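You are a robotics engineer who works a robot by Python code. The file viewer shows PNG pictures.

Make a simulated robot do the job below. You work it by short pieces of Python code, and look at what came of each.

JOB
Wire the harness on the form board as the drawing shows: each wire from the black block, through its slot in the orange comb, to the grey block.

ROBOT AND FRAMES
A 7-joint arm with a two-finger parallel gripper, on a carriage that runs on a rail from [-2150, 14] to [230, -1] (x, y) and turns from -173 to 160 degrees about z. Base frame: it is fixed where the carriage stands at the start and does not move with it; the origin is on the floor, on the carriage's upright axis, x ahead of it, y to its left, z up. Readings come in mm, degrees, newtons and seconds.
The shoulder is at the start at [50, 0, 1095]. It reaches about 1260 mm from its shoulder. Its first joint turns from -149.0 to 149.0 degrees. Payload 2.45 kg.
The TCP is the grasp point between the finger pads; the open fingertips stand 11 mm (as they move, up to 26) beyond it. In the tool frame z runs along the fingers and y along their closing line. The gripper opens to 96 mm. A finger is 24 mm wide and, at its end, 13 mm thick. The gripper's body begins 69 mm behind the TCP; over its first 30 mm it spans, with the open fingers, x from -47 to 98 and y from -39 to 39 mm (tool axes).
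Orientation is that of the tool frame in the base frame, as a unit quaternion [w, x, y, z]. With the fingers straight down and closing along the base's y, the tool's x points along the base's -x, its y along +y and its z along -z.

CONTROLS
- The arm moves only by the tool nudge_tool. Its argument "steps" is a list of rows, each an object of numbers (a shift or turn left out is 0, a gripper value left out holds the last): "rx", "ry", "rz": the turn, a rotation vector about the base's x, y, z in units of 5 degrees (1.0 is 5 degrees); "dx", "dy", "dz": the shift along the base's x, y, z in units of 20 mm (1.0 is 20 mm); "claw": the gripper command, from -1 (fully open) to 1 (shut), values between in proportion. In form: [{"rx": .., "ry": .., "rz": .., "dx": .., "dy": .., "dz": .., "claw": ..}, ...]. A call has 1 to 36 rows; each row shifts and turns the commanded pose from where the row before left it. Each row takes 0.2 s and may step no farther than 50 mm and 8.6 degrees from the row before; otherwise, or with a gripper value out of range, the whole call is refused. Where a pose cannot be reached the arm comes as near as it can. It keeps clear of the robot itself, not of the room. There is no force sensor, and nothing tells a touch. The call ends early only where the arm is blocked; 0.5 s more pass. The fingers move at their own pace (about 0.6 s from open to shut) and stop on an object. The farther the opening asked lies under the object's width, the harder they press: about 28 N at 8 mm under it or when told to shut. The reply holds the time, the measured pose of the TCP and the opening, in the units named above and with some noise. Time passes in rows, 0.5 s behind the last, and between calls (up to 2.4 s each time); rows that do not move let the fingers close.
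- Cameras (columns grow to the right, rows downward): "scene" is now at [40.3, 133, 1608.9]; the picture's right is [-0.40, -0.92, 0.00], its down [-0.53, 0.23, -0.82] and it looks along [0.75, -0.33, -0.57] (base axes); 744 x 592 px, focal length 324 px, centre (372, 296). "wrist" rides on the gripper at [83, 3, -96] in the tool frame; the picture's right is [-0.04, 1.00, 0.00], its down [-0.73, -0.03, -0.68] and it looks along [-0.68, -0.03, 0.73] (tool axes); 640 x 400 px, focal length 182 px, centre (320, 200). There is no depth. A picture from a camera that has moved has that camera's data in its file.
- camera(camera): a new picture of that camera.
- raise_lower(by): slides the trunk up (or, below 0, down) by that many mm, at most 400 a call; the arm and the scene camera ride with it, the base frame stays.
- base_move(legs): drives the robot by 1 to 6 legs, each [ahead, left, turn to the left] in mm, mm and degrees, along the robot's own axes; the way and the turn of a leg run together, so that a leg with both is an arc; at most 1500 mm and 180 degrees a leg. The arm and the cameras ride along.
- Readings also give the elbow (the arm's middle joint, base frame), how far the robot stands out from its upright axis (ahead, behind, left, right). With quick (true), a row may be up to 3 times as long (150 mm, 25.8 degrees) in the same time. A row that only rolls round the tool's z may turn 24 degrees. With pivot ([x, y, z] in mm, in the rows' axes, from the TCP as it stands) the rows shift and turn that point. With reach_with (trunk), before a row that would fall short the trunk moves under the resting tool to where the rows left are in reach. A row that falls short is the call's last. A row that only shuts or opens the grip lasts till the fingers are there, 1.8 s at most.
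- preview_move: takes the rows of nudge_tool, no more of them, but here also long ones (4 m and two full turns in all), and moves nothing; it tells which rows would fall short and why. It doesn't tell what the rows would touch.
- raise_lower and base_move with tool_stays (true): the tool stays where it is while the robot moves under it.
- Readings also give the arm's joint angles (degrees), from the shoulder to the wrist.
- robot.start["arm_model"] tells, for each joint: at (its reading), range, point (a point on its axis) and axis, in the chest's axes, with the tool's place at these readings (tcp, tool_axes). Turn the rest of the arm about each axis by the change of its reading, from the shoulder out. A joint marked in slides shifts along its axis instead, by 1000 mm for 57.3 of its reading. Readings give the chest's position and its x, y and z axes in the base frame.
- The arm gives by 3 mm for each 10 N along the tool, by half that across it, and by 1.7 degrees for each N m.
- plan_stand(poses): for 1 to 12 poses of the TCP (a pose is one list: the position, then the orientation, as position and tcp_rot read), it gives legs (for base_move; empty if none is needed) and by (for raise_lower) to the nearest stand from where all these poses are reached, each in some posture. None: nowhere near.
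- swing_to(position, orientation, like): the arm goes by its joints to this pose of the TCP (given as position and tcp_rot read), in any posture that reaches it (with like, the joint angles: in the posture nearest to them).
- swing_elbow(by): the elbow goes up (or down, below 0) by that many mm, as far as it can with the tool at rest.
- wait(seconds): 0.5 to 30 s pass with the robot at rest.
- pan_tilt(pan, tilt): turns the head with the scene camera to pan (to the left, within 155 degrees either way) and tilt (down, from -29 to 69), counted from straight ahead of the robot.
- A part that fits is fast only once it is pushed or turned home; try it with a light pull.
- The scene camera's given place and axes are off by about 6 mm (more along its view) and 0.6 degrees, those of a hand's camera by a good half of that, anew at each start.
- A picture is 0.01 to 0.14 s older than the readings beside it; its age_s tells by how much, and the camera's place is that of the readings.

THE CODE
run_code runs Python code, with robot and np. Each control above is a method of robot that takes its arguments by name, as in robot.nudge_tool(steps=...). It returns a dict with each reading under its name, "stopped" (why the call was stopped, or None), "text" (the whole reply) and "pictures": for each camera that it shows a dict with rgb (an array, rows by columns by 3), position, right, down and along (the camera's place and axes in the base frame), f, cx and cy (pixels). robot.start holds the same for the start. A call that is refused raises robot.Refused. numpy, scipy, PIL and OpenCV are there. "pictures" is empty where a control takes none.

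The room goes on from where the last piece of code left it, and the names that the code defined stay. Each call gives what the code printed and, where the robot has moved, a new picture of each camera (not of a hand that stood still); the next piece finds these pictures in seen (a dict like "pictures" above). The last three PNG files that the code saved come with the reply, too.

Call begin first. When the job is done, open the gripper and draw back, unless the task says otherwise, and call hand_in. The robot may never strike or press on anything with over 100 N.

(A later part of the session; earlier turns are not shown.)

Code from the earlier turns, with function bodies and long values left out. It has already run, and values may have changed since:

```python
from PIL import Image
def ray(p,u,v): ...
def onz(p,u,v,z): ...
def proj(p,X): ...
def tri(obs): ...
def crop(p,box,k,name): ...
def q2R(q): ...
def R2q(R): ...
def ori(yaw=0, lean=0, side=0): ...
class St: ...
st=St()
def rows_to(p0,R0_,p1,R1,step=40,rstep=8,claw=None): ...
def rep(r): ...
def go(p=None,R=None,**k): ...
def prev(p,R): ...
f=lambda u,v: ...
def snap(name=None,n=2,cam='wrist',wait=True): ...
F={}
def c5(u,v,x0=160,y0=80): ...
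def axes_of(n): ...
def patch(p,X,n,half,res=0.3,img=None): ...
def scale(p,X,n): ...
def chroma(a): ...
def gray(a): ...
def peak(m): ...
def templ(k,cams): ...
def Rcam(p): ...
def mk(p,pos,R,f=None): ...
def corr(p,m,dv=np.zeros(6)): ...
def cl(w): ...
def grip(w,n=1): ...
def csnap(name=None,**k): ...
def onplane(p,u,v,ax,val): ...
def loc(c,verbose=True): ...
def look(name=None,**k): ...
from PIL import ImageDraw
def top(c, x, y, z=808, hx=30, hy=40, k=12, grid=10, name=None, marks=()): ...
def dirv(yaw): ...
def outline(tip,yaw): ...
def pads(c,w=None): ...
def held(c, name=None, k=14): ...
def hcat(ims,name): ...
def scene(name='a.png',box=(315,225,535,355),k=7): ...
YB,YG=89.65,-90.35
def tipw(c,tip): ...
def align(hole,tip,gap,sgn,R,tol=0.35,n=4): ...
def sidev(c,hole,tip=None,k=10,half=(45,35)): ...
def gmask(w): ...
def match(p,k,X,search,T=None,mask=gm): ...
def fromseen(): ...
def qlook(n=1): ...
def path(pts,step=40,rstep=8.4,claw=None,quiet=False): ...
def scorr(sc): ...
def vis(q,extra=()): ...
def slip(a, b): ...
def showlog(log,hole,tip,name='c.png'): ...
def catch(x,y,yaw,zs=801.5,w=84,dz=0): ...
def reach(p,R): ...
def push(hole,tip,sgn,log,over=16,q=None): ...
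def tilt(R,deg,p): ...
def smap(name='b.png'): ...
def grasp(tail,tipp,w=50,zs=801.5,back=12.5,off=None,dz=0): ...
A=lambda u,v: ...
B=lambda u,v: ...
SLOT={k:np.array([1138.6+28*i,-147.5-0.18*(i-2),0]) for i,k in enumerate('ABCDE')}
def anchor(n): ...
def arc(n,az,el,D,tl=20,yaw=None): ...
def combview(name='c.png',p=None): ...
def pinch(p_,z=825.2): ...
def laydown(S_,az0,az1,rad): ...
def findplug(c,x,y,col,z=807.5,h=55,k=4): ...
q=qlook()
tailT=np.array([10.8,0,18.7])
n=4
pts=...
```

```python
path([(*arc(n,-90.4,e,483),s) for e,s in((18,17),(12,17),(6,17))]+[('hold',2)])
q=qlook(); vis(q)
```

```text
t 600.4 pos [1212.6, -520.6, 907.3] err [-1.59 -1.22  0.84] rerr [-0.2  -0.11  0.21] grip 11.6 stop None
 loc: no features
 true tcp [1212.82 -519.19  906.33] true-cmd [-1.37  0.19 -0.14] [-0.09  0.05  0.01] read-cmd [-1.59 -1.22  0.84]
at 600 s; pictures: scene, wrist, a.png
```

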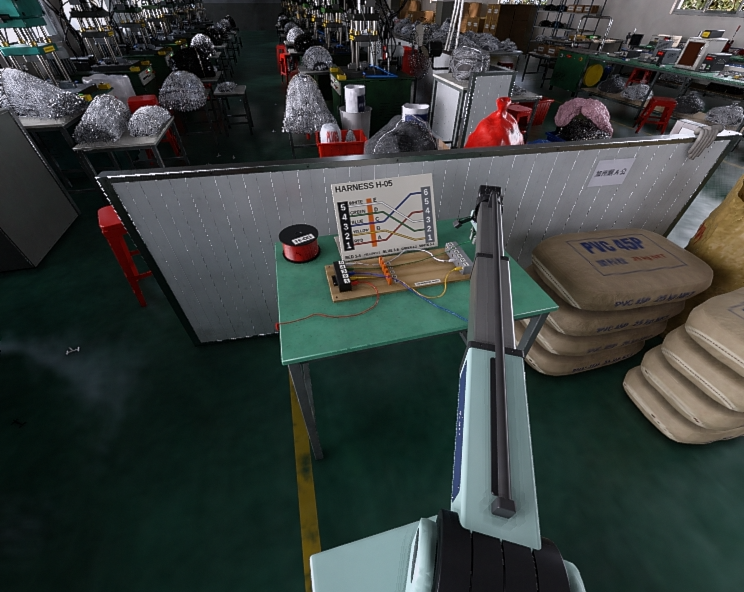

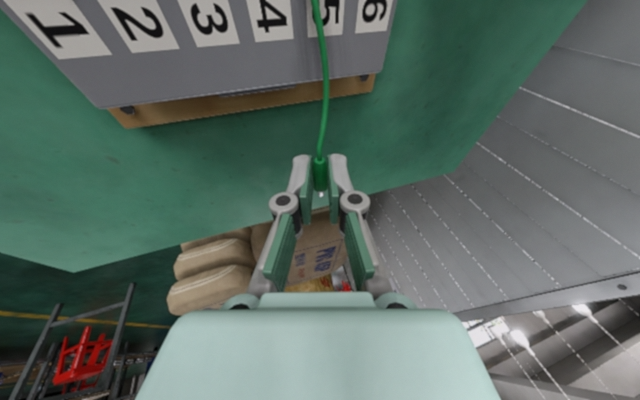

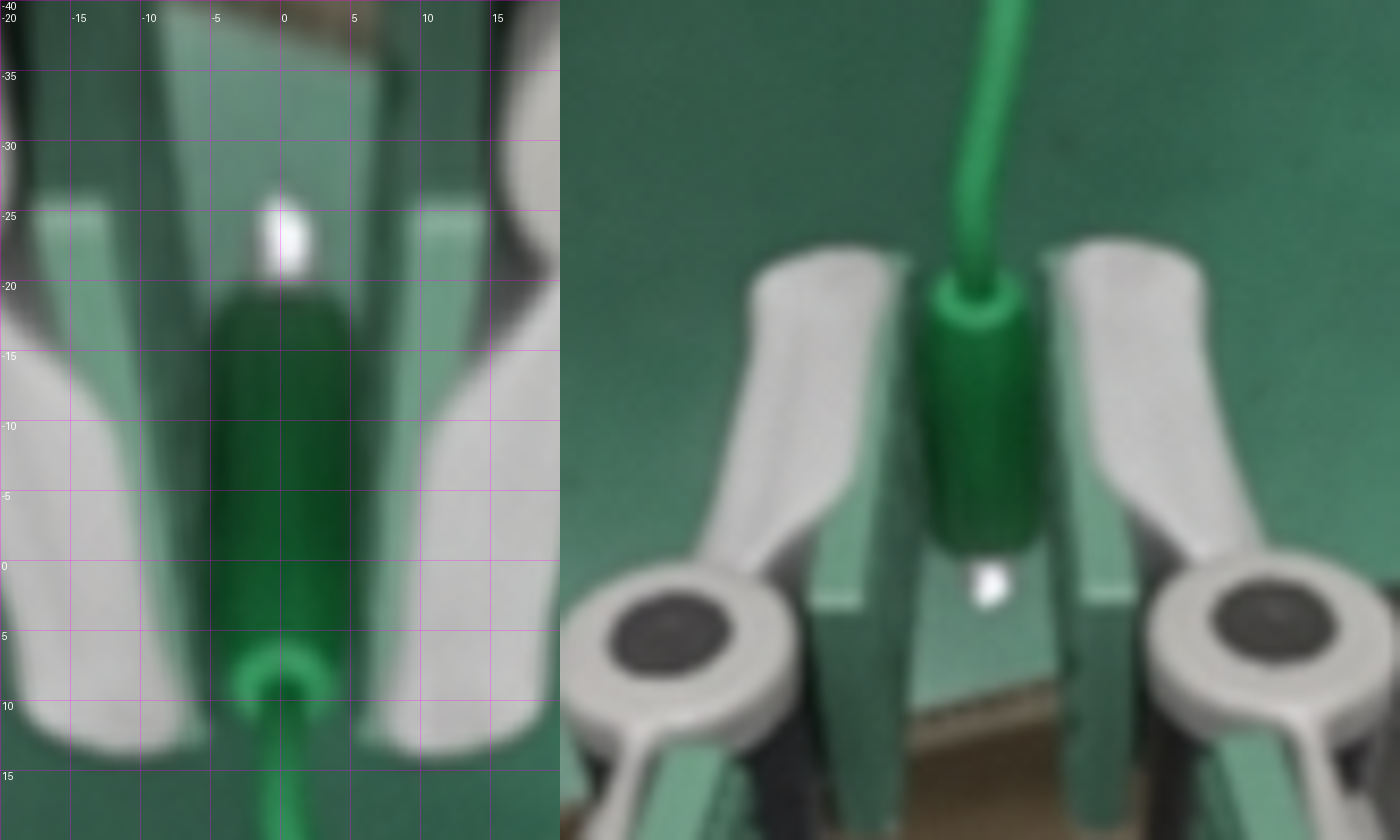

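```python
im=crop(seen['scene'],(335,245,475,300),12,'c.png')
sc=scorr(seen['scene']); im=Image.open('c.png').convert('RGB'); d=ImageDraw.Draw(im)
for k_ in 'ABCDE':
    for z_ in (820,844):
        u,v=(proj(sc,np.array([SLOT[k_][0],-147.5,z_]))-[335,245])*12; d.ellipse([u-3,v-3,u+3,v+3],outline='cyan'); d.text((u+5,v-5),k_,fill='cyan')
im.save('c.png')
```

```text
at 600 s; pictures: c.png
```

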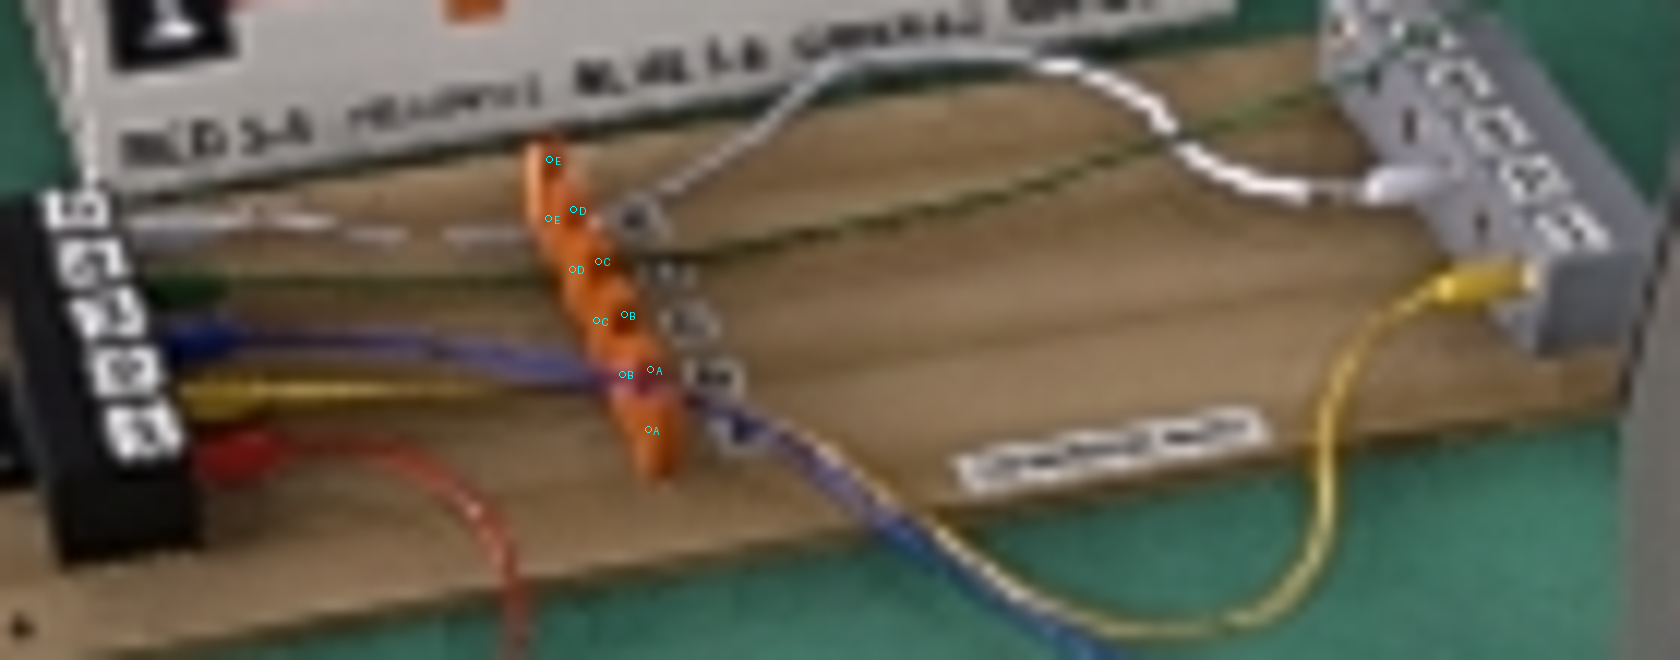

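```python
tip=np.array([-28.0,0.2,24.2])
R=ori(YG,8); P=F['gh2'][0]-R.apply(tip)+[0,8,0]+np.array([1.3,-0.5,0.3])
print(P,reach(P,R))
path([([1135,-503,902],tilt(ori(-100,0),6,[1135,-503,0]),25),([1100,-450,897],ori(-88,0),22),([1100,-400,890],ori(-74,4),20),([1135,-386,882],ori(-80,8),16),(P+[0,3,12],R,10),(P,R,6),('hold',1)])
q=qlook(); print(F['gh2'][0]-tipw(q,tip))
hcat([held(q),sidev(q,'gh2',tip,k=12,half=(40,35))],'a.png')
```

```text
[1151.76 -393.47  857.84] (np.float64(949.6), np.float64(85.6))
t 604.5 pos [1152.3, -393.0, 856.7] err [ 0.54  0.47 -1.14] rerr [-0.11  0.15  0.1 ] grip 11.6 stop None
 loc 8 ['gl2', 'gh4', 'gl4', 'gh5', 'gl5', 'gh6', 'gl6', 'H2'] d [-0.57  0.97  0.54 -0.07 -0.07 -0.01] maxres 0.14
 true tcp [1151.93 -392.39  857.54] true-cmd [ 0.17  1.08 -0.3 ] [-0.24 -0.03 -0.01] read-cmd [ 0.54  0.47 -1.14]
[-1.48 -8.5  -0.13]
at 605 s; pictures: scene, wrist, a.png
```

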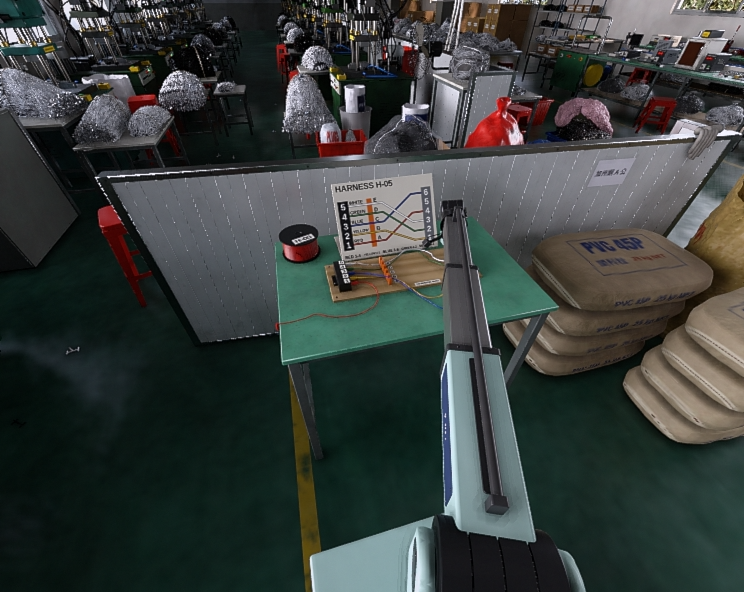

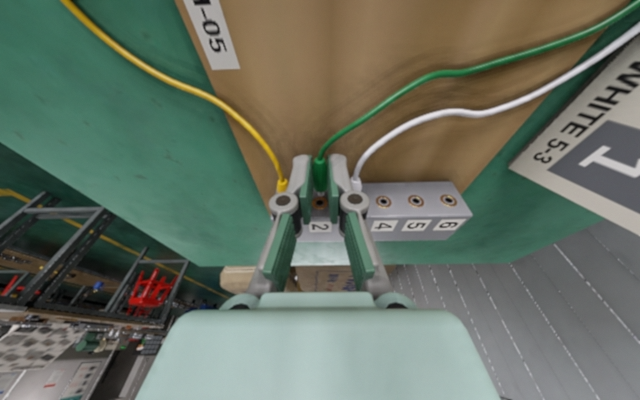

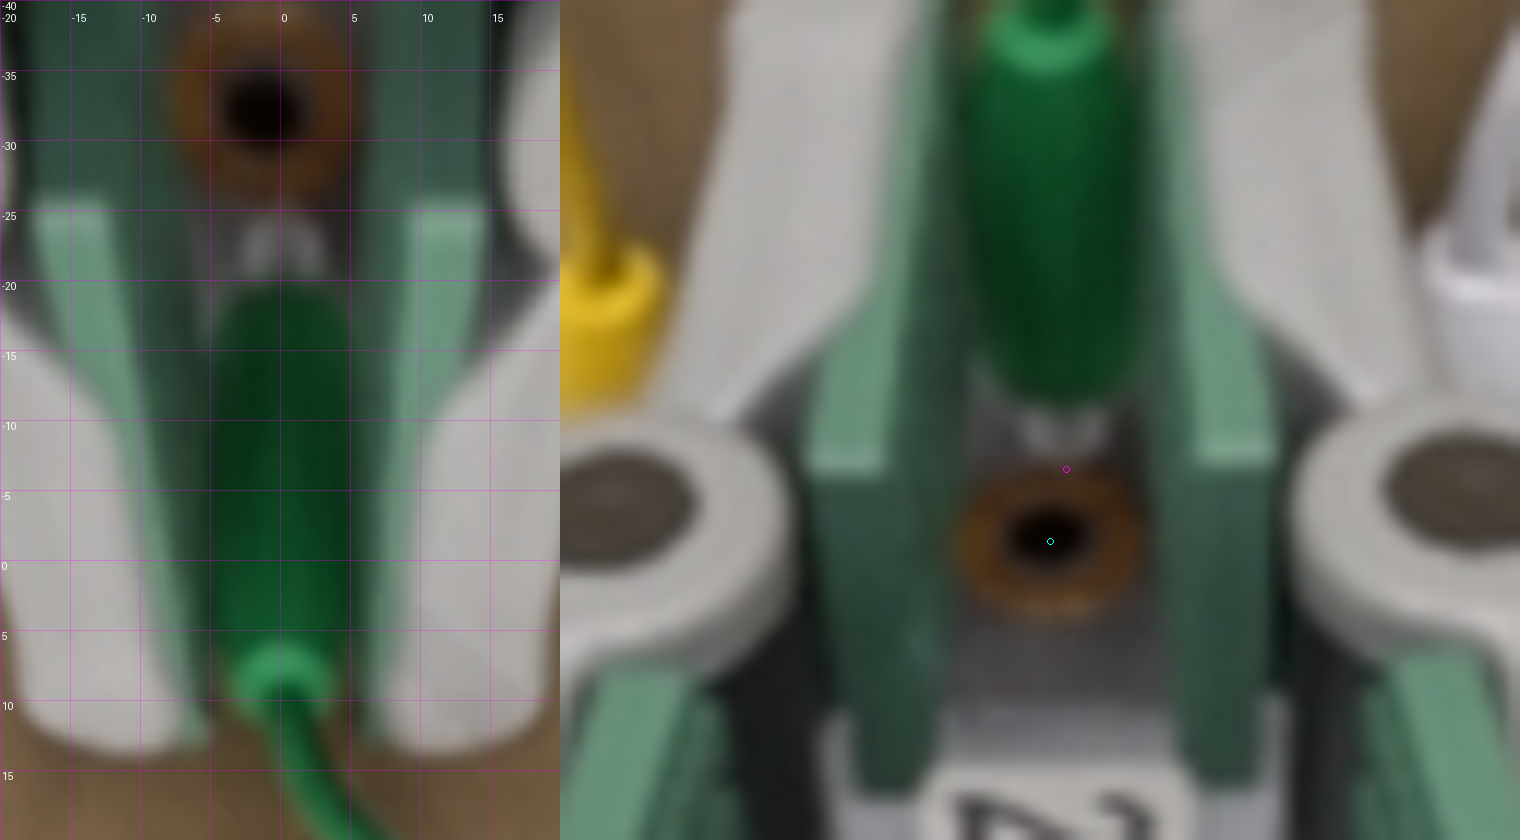

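```python
log=[]
tip=np.array([-27.6,0.1,24.2])
try:
    ph=push('gh2',tip,-1,log,q=q)
finally:
    showlog(log[-4:],'gh2',tip)
```

```text
tip err [-1.38 -3.89 -0.07]
 loc 8 ['gl2', 'gh4', 'gl4', 'gh5', 'gl5', 'gh6', 'gl6', 'H2'] d [ 0.16 -0.6   0.32  0.03 -0.04 -0.03] maxres 0.13
 true tcp [1150.34 -395.73  857.19] true-cmd [-0.04  1.63 -0.59] [-0.21 -0.   -0.  ] read-cmd [ 0.32  0.86 -0.58]
  tip err [ 0.22 -0.57  0.3 ]
 loc 6 ['gh4', 'gl4', 'gh5', 'gl5', 'gh6', 'gl6'] d [-0.77  1.67 -0.16  0.03 -0.1  -0.03] maxres 0.10
 true tcp [1150.39 -411.25  857.91] true-cmd [-0.22  7.68 -0.17] [ 0.27  0.04 -0.03] read-cmd [ 0.4   6.03 -0.08]
  depth 9.785059187962474 slip (np.float64(-0.10625), 0.9501486420631409) lat [ 0.2   9.79 -0.16]
 loc 6 ['gh4', 'gl4', 'gh5', 'gl5', 'gh6', 'gl6'] d [-0.74  0.66 -0.09  0.03 -0.05 -0.02] maxres 0.10
 true tcp [1150.35 -412.34  857.96] true-cmd [-0.25  9.09 -0.12] [ 0.29  0.11 -0.01] read-cmd [ 0.4   8.53 -0.08]
  depth 10.8655445610367 slip (np.float64(-0.10625), 0.9738529324531555) lat [ 0.25 10.87 -0.2 ]
 loc 6 ['gh4', 'gl4', 'gh5', 'gl5', 'gh6', 'gl6'] d [ 0.62  0.95  0.38  0.01 -0.15  0.03] maxres 0.12
 true tcp [1150.34 -412.34  857.43] true-cmd [-0.26 -1.04 -0.65] [-0.32 -0.11  0.  ] read-cmd [ 0.4  -1.4  -0.38]
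  depth under pull 11.080563348409157
at 608 s; pictures: scene, wrist, c.png
```

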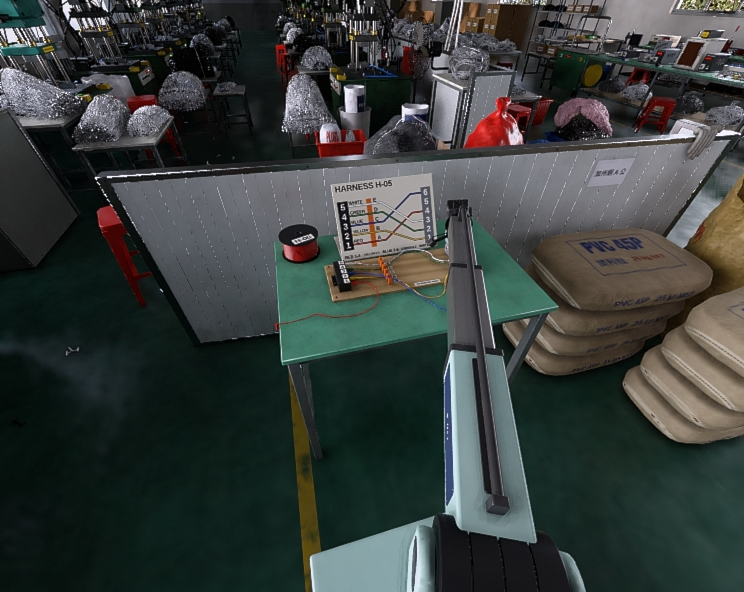

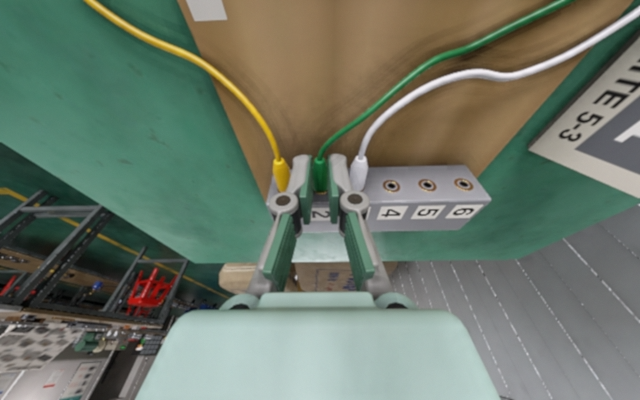

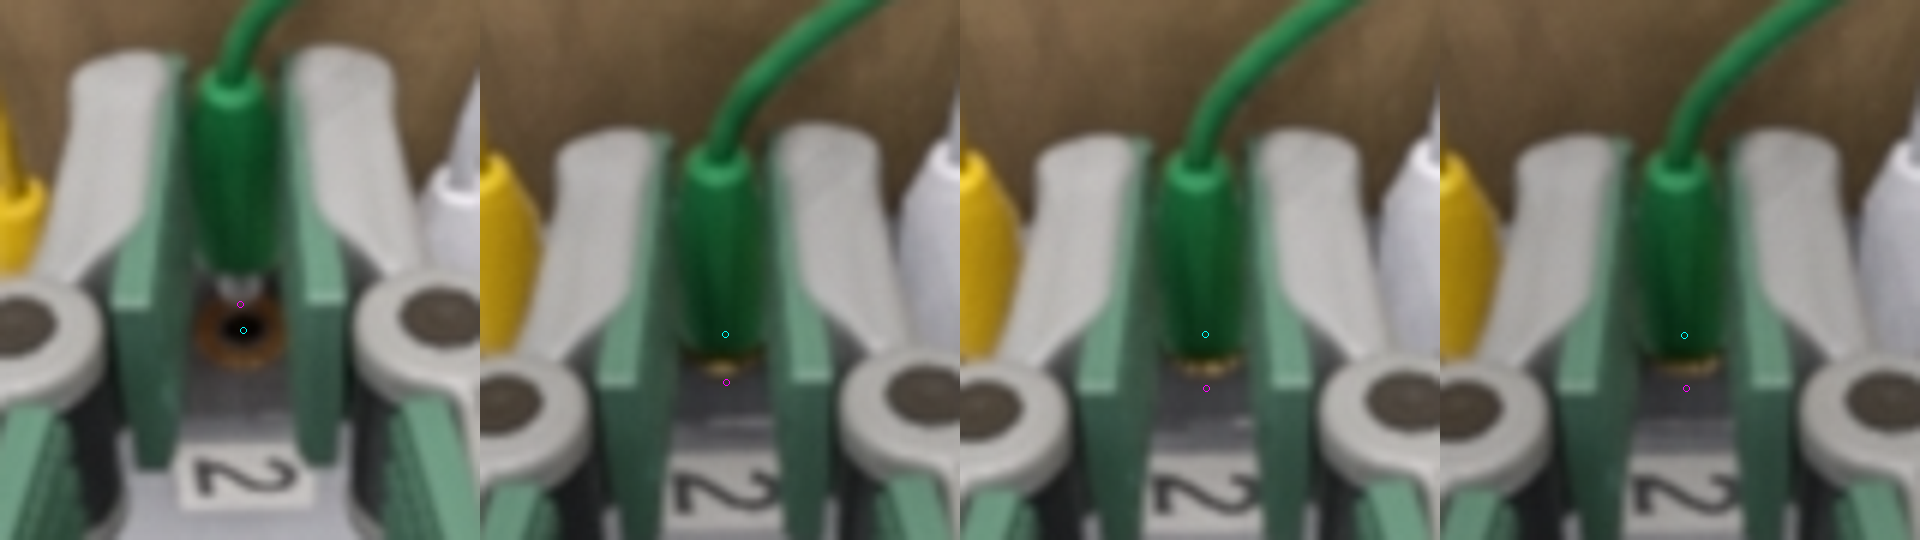

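```python
path([(ph,None,4),('w',17.5),(ph+[0,0,30],None,15),(ph+[0,12,60],ori(YG,0),30),('set',50),('hold',2)])
qy=qlook(); crop(qy,(200,40,440,200),5,'c.png')
path([([1185,-150,935],ori(YG,0),45),('hold',2)])
q=qlook(); Image.fromarray(q['rgb']).resize((1600,1000),Image.BICUBIC).save('a.png')
```

```text
t 610.6 pos [1148.6, -402.4, 918.8] err [-2.   -0.9   0.72] rerr [-0.16 -0.16  0.03] grip 50.0 stop None
 loc 5 ['gl1', 'gl2', 'gl5', 'gl6', 'H2'] d [-0.26  0.2  -0.67 -0.04 -0.03  0.01] maxres 0.36
 true tcp [1149.58 -402.25  917.48] true-cmd [-1.03 -0.75 -0.59] [-0.17 -0.33  0.01] read-cmd [-2.   -0.9   0.72]
t 612.5 pos [1186.5, -147.8, 934.0] err [ 1.5  2.2 -1. ] rerr [-0.24 -0.24  0.03] grip 50.0 stop None
 loc 4 ['LA', 'LB', 'LC', 'LD'] d [-0.21  0.23  1.35 -0.01  0.02  0.01] maxres 0.07
 true tcp [1186.26 -147.65  934.  ] true-cmd [ 1.26  2.35 -1.  ] [-0.3  -0.21 -0.03] read-cmd [ 1.5  2.2 -1. ]
at 613 s; pictures: scene, wrist, c.png, a.png
```

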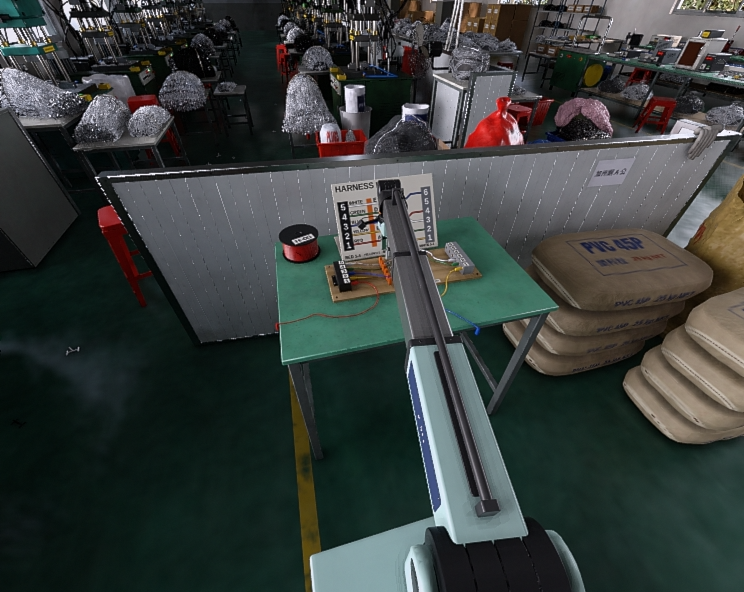

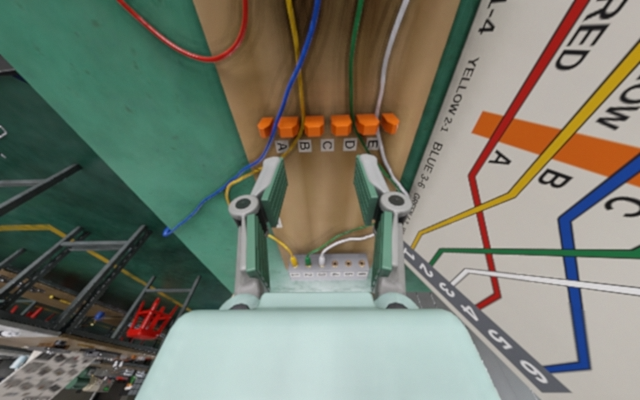

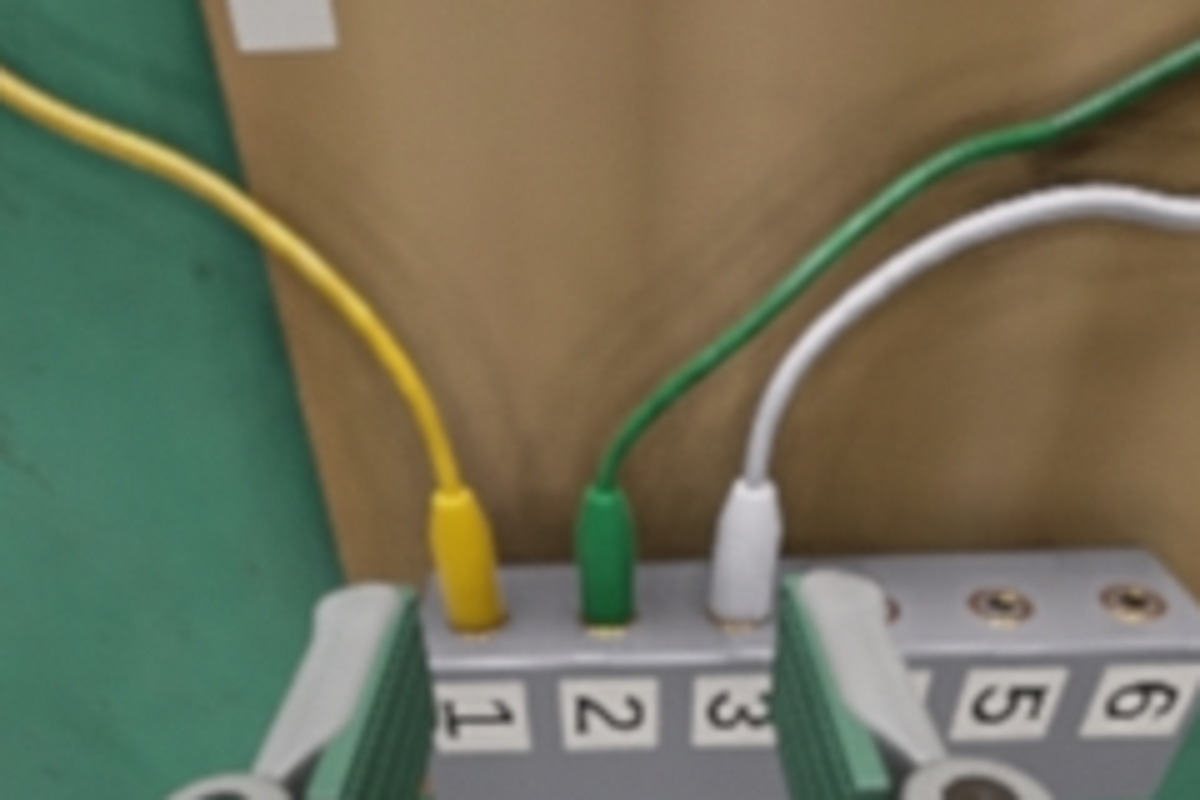

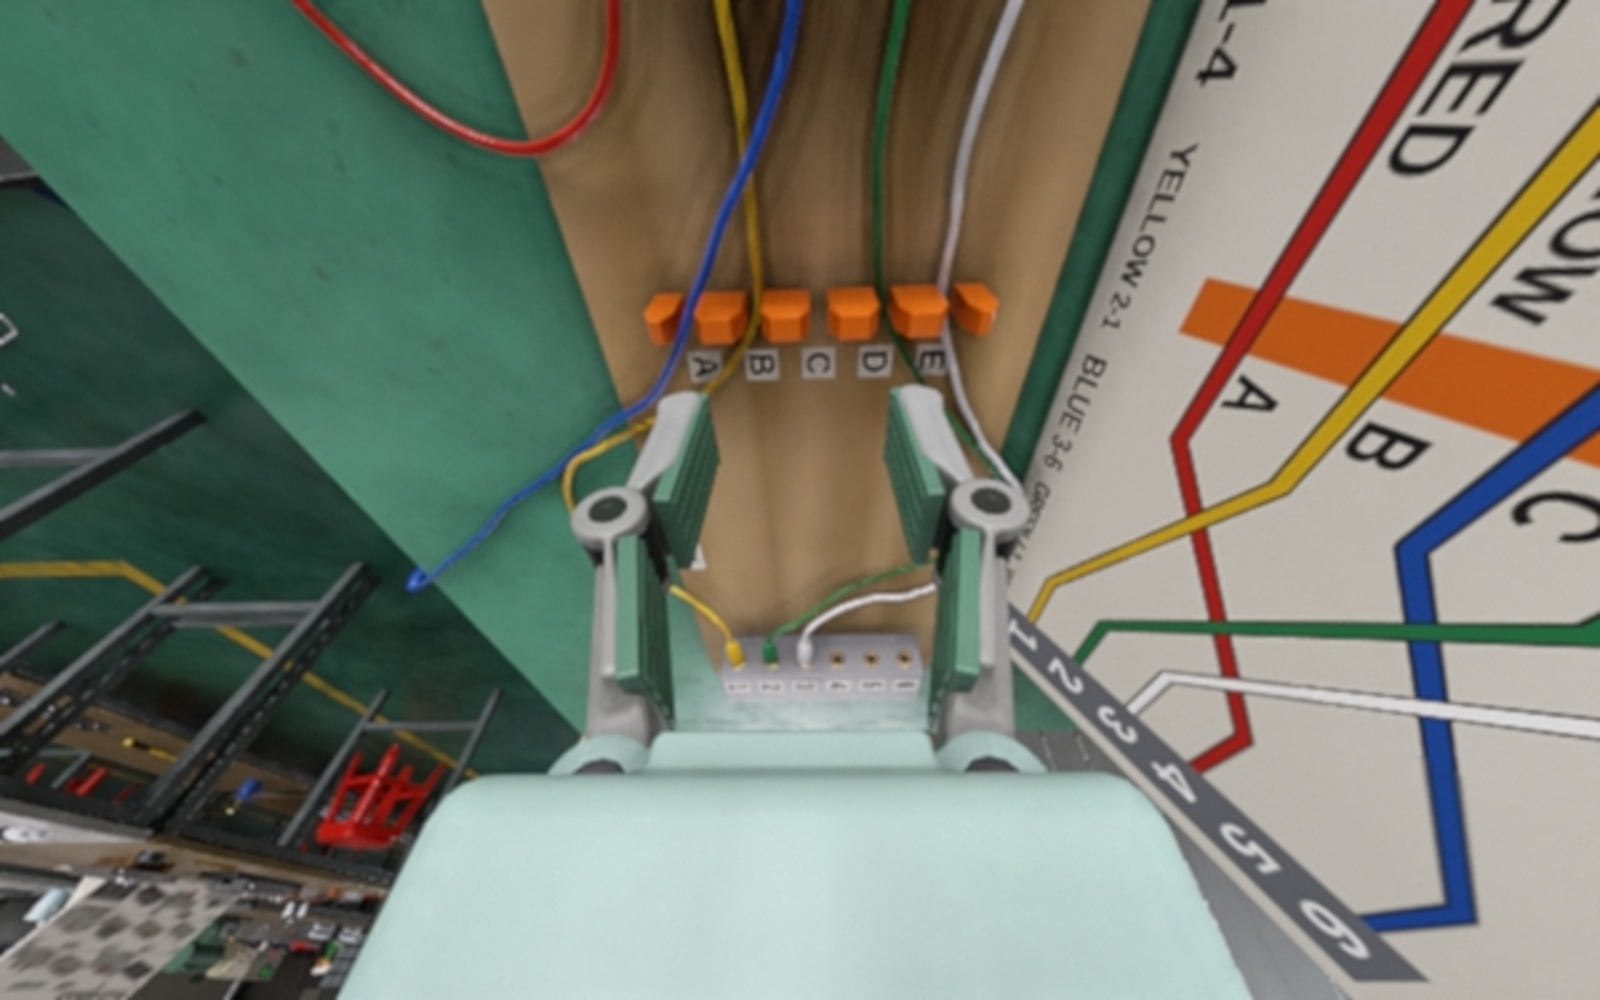

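```python
path([('set',24),([1100,-220,930],ori(-120,0),45),([1020,-255,915],ori(-148,0),40),('hold',1)])
qa=qlook(); crop(qa,(200,0,440,240),5,'c.png')
path([([930,-320,862],ori(-144,0),35),('hold',1)])
q=qlook(); top(q,920,-330,803.5,hx=70,hy=60,k=7,name='a.png',marks=pads(q))
```

```text
t 614.6 pos [1019.5, -254.3, 913.1] err [-0.5  0.7 -1.9] rerr [ 0.2  -0.3   0.05] grip 23.9 stop None
 loc 4 ['gl1', 'gl2', 'H1', 'H2'] d [-0.29  0.02  0.49 -0.06  0.01  0.14] maxres 0.05
 true tcp [1021.33 -253.42  914.31] true-cmd [ 1.33  1.58 -0.69] [ 0.1  -0.19  0.12] read-cmd [-0.5  0.7 -1.9]
t 616.1 pos [930.1, -320.8, 859.9] err [ 0.1 -0.8 -2.1] rerr [-0.29 -0.22  0.  ] grip 23.9 stop None
 loc: no features
 true tcp [ 930.1  -319.6   860.32] true-cmd [ 0.1   0.4  -1.68] [-0.33 -0.15 -0.14] read-cmd [ 0.1 -0.8 -2.1]
top: x=990-v/7, y=-270-u/7
at 616 s; pictures: scene, wrist, c.png, a.png
```

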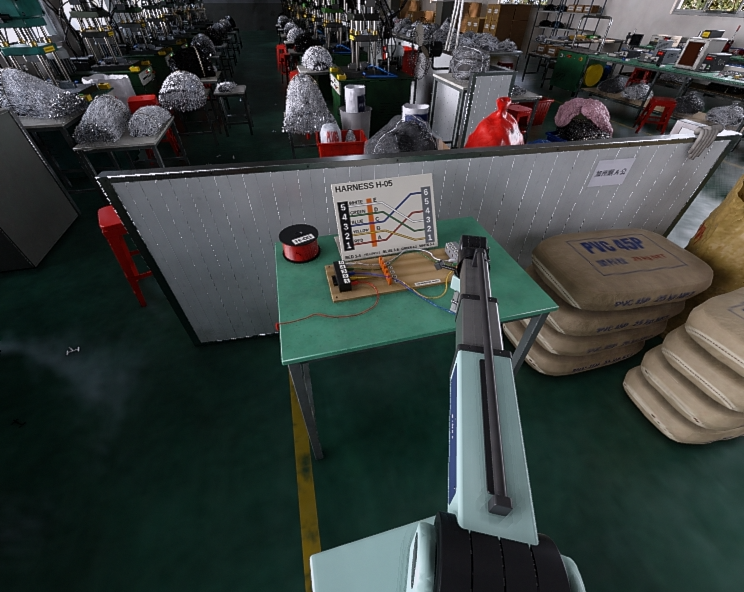

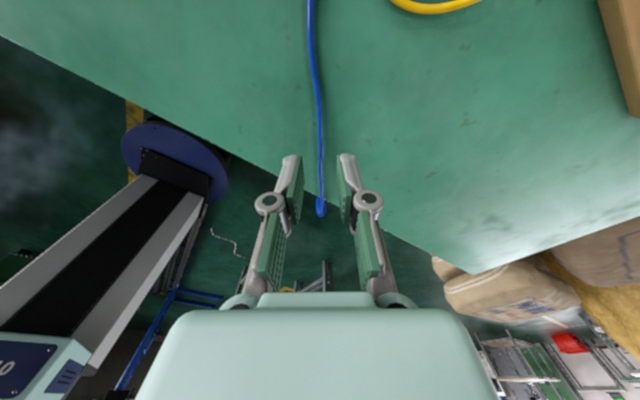

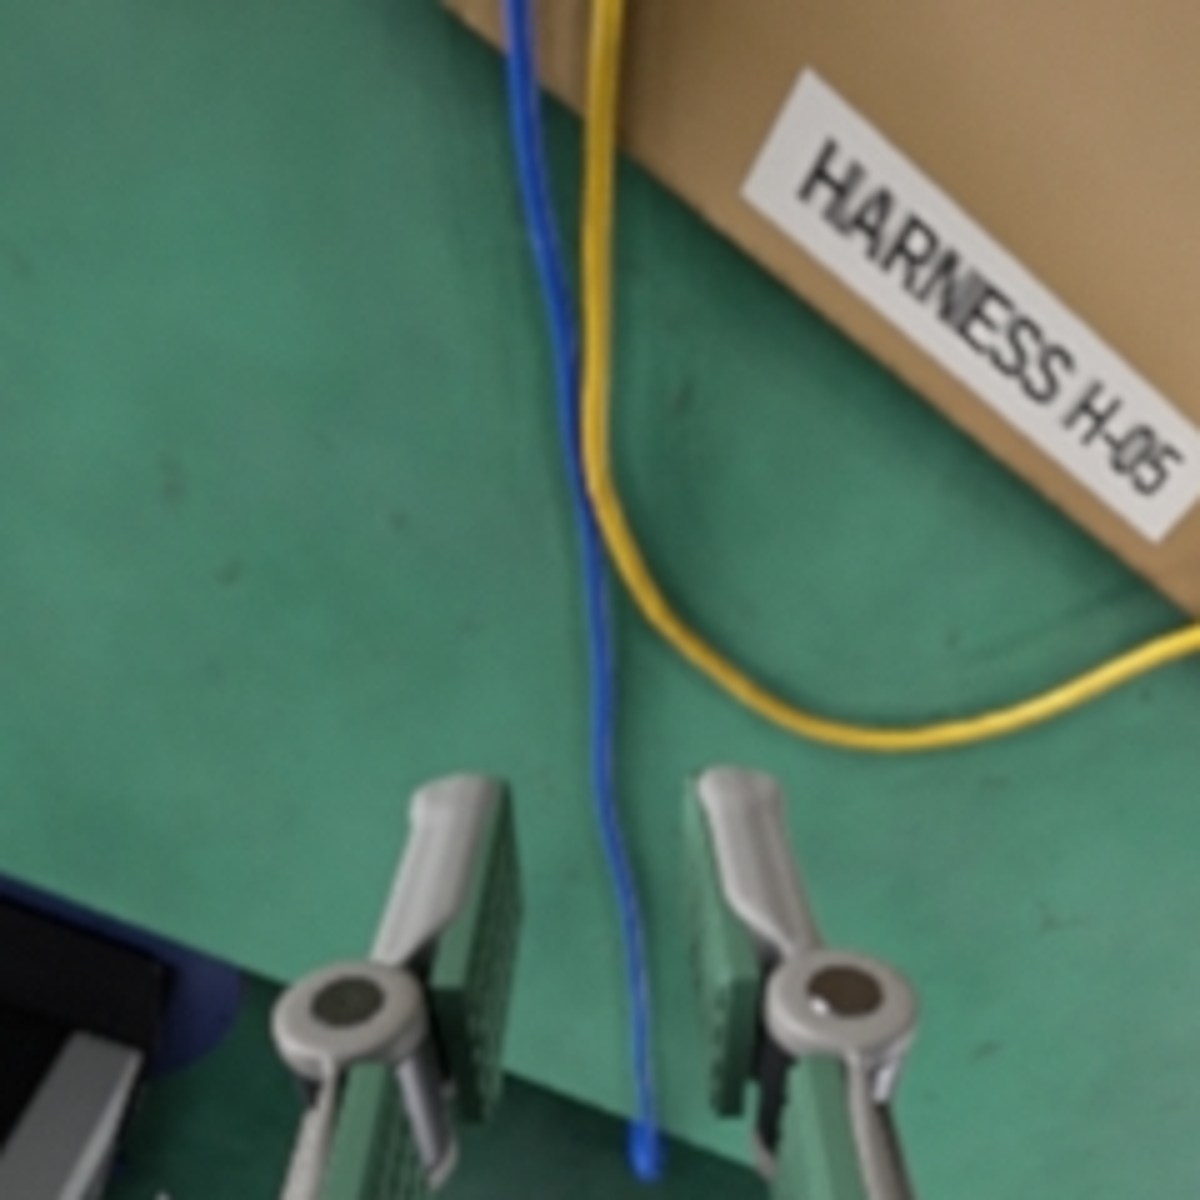

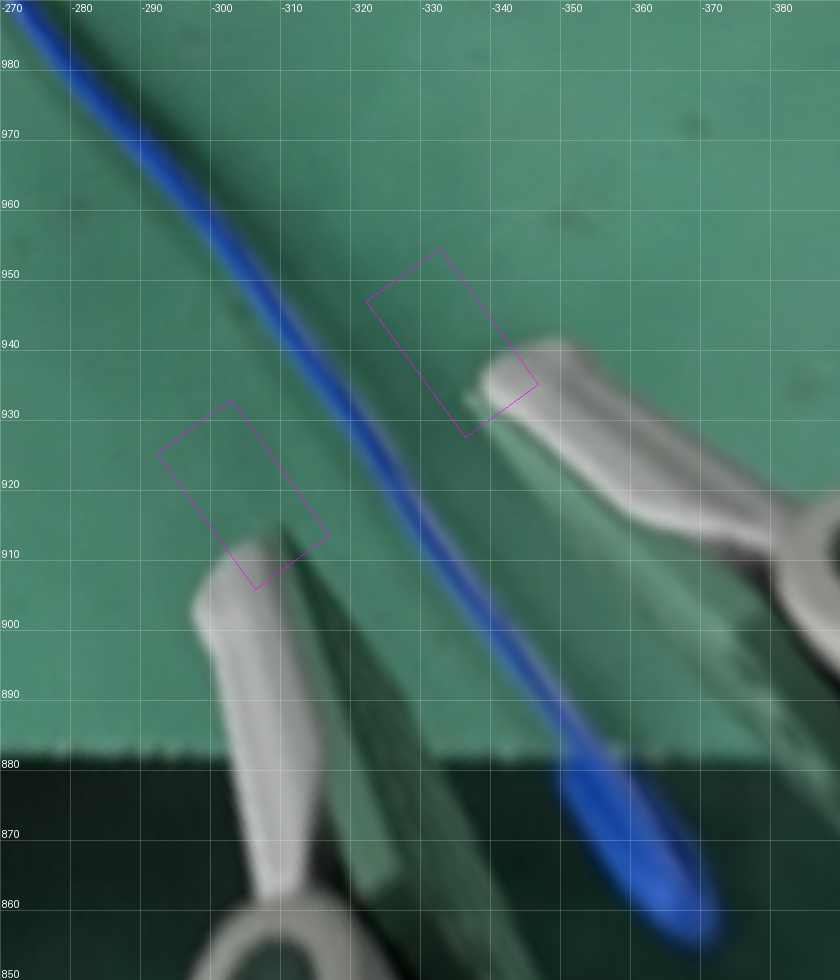

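```python
p_=np.array([908,-336.5,826.0])
path([(p_+[0,0,16],ori(-142,0),20),(p_+[0,0,7],None,9),(p_,None,4),('hold',1),('w',0),('hold',1)])
print(st.r['position'],st.r['grip_width'])
assert st.r['grip_width']>0.6
path([(p_+[1,1,20],None,10),(p_+[3,5,50],None,15),('hold',1)])
q=qlook(); crop(q,(220,0,460,260),5,'a.png')
```

```text
t 618.4 pos [907.7, -336.5, 824.7] err [-0.3  0.  -1.3] rerr [-0.22  0.29  0.07] grip 3.1 stop None
[907.7, -336.5, 824.7] 3.1
t 620.6 pos [911.7, -332.4, 874.9] err [ 0.7 -0.9 -1.1] rerr [-0.22  0.29  0.07] grip 3.1 stop None
 loc: no features
 true tcp [ 911.17 -331.73  876.12] true-cmd [ 0.17 -0.23  0.12] [-0.18  0.36 -0.16] read-cmd [ 0.7 -0.9 -1.1]
at 622 s; pictures: scene, wrist, a.png
```

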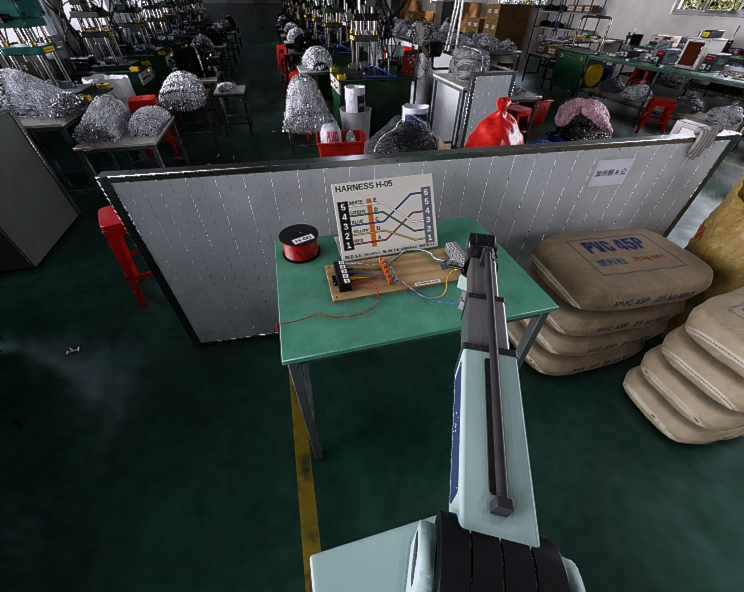

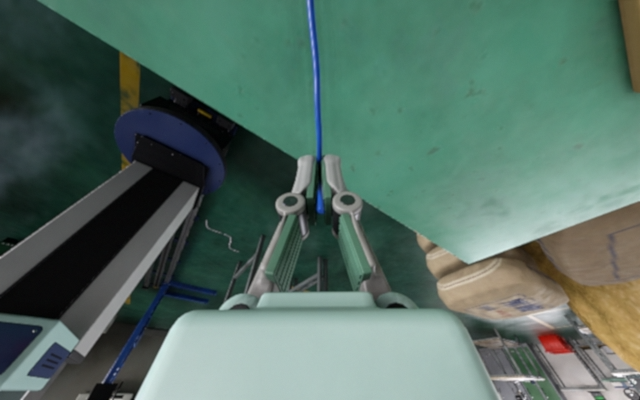

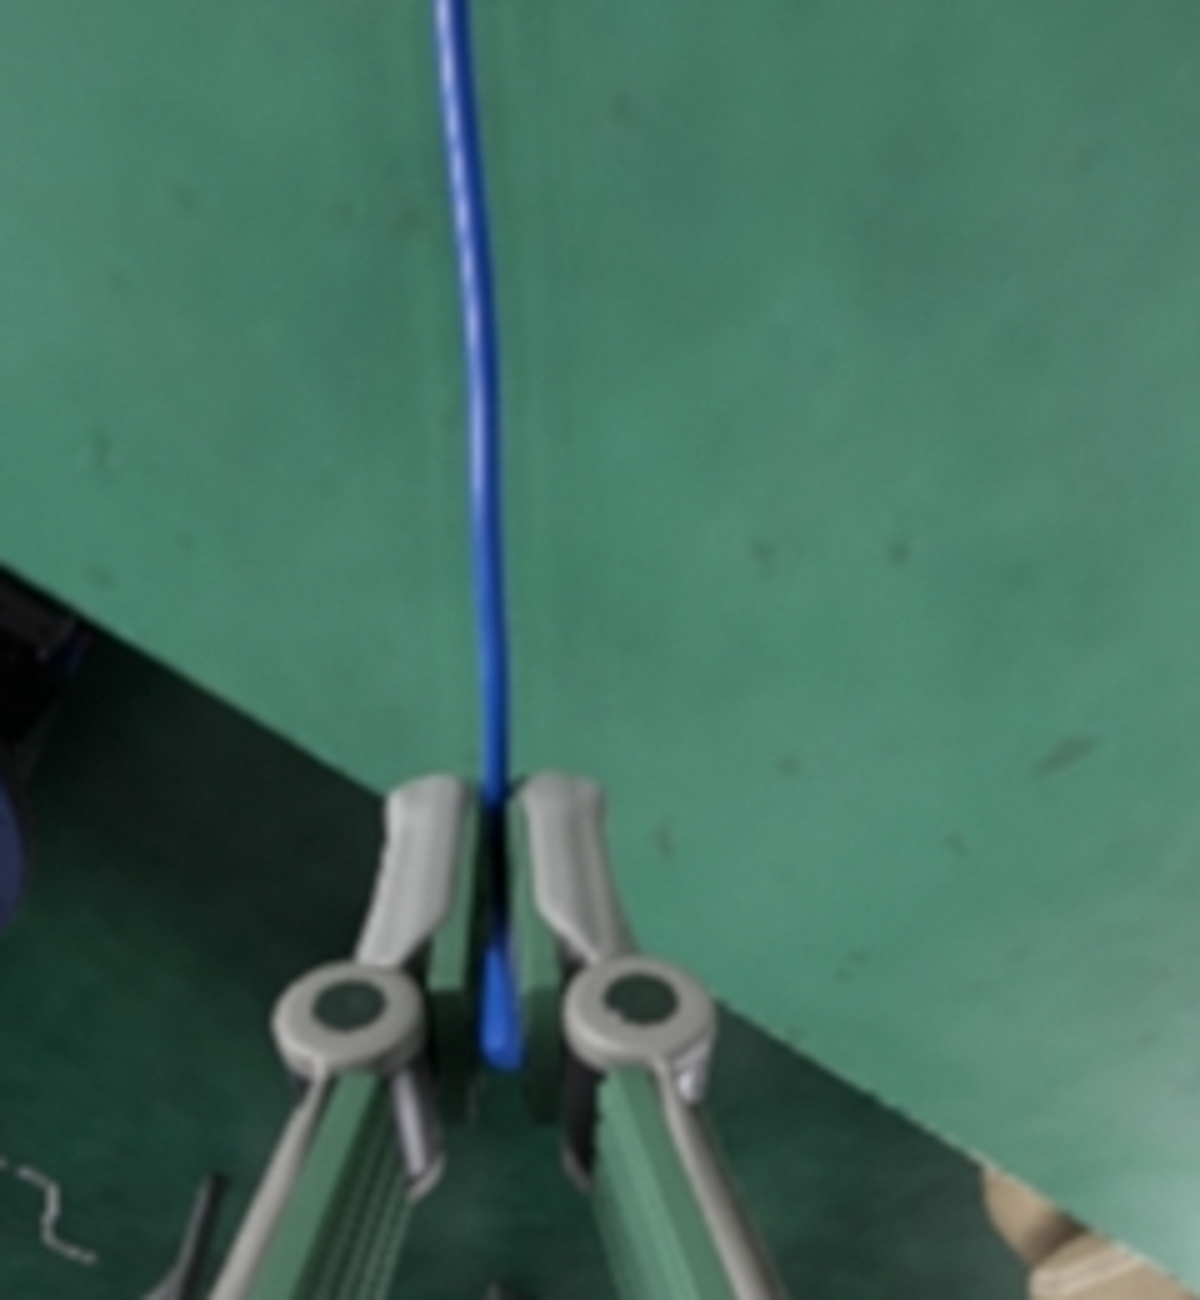

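```python
S_=np.array([SLOT['A'][0],-147.5,0])
d_=dirv(-119)
path([(S_+dirv(-141)*289+[0,0,905],None,16),(S_+dirv(-140)*285+[0,0,928],None,16),(S_+dirv(-130)*287+[0,0,930],ori(-130,0),20),(S_+d_*290+[0,0,925],ori(-119,0),20),('hold',2),(S_+d_*298+[0,0,890],None,14),(S_+d_*298+[0,0,876],None,10),(S_+d_*280+[0,0,862],None,10),(S_+d_*260+[0,0,832],None,10),('hold',1)])
q=qlook(); crop(q,(200,80,440,260),5,'c.png')
path([('w',20),(st.p+[0,0,22],None,22),('set',70),(st.p+d_*50+[0,0,45],None,30),('hold',2)])
qa=qlook(); oa,_,_=findplug(qa,985,-435,'b'); print(oa)
robot.wait(seconds=1)
q=qlook(); o,a,m=findplug(q,985,-435,'b'); print(o)
hcat([top(qa,985,-430,807.5,hx=60,hy=60,k=7.5),top(q,985,-430,807.5,hx=60,hy=60,k=7.5)],'a.png')
```

```text
t 630.4 pos [1012.7, -374.6, 831.5] err [ 0.15  0.3  -0.5 ] rerr [-0.06  0.1  -0.17] grip 3.1 stop None
 loc: no features
 true tcp [1013.81 -374.31  831.45] true-cmd [ 1.26  0.59 -0.55] [-0.23  0.18 -0.22] read-cmd [ 0.15  0.3  -0.5 ]
t 633.5 pos [987.9, -418.2, 876.2] err [-0.41  0.43 -0.8 ] rerr [-0.1  -0.06 -0.17] grip 70.3 stop None
 loc: no features
 true tcp [ 987.47 -416.98  876.39] true-cmd [-0.84  1.65 -0.61] [-0.17  0.06 -0.25] read-cmd [-0.41  0.43 -0.8 ]
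(array([ 968.93, -458.41]), array([0.71, 0.71]), array([2.98, 8.68]))
 loc: no features
 true tcp [ 987.47 -416.89  876.3 ] true-cmd [-0.84  1.74 -0.7 ] [-0.18  0.06 -0.25] read-cmd [-0.41  0.43 -0.8 ]
(array([ 955.35, -454.46]), array([0.7 , 0.71]), array([2.82, 8.8 ]))
top: x=1045-v/7.5, y=-370-u/7.5
top: x=1045-v/7.5, y=-370-u/7.5
at 637 s; pictures: scene, wrist, c.png, a.png
```

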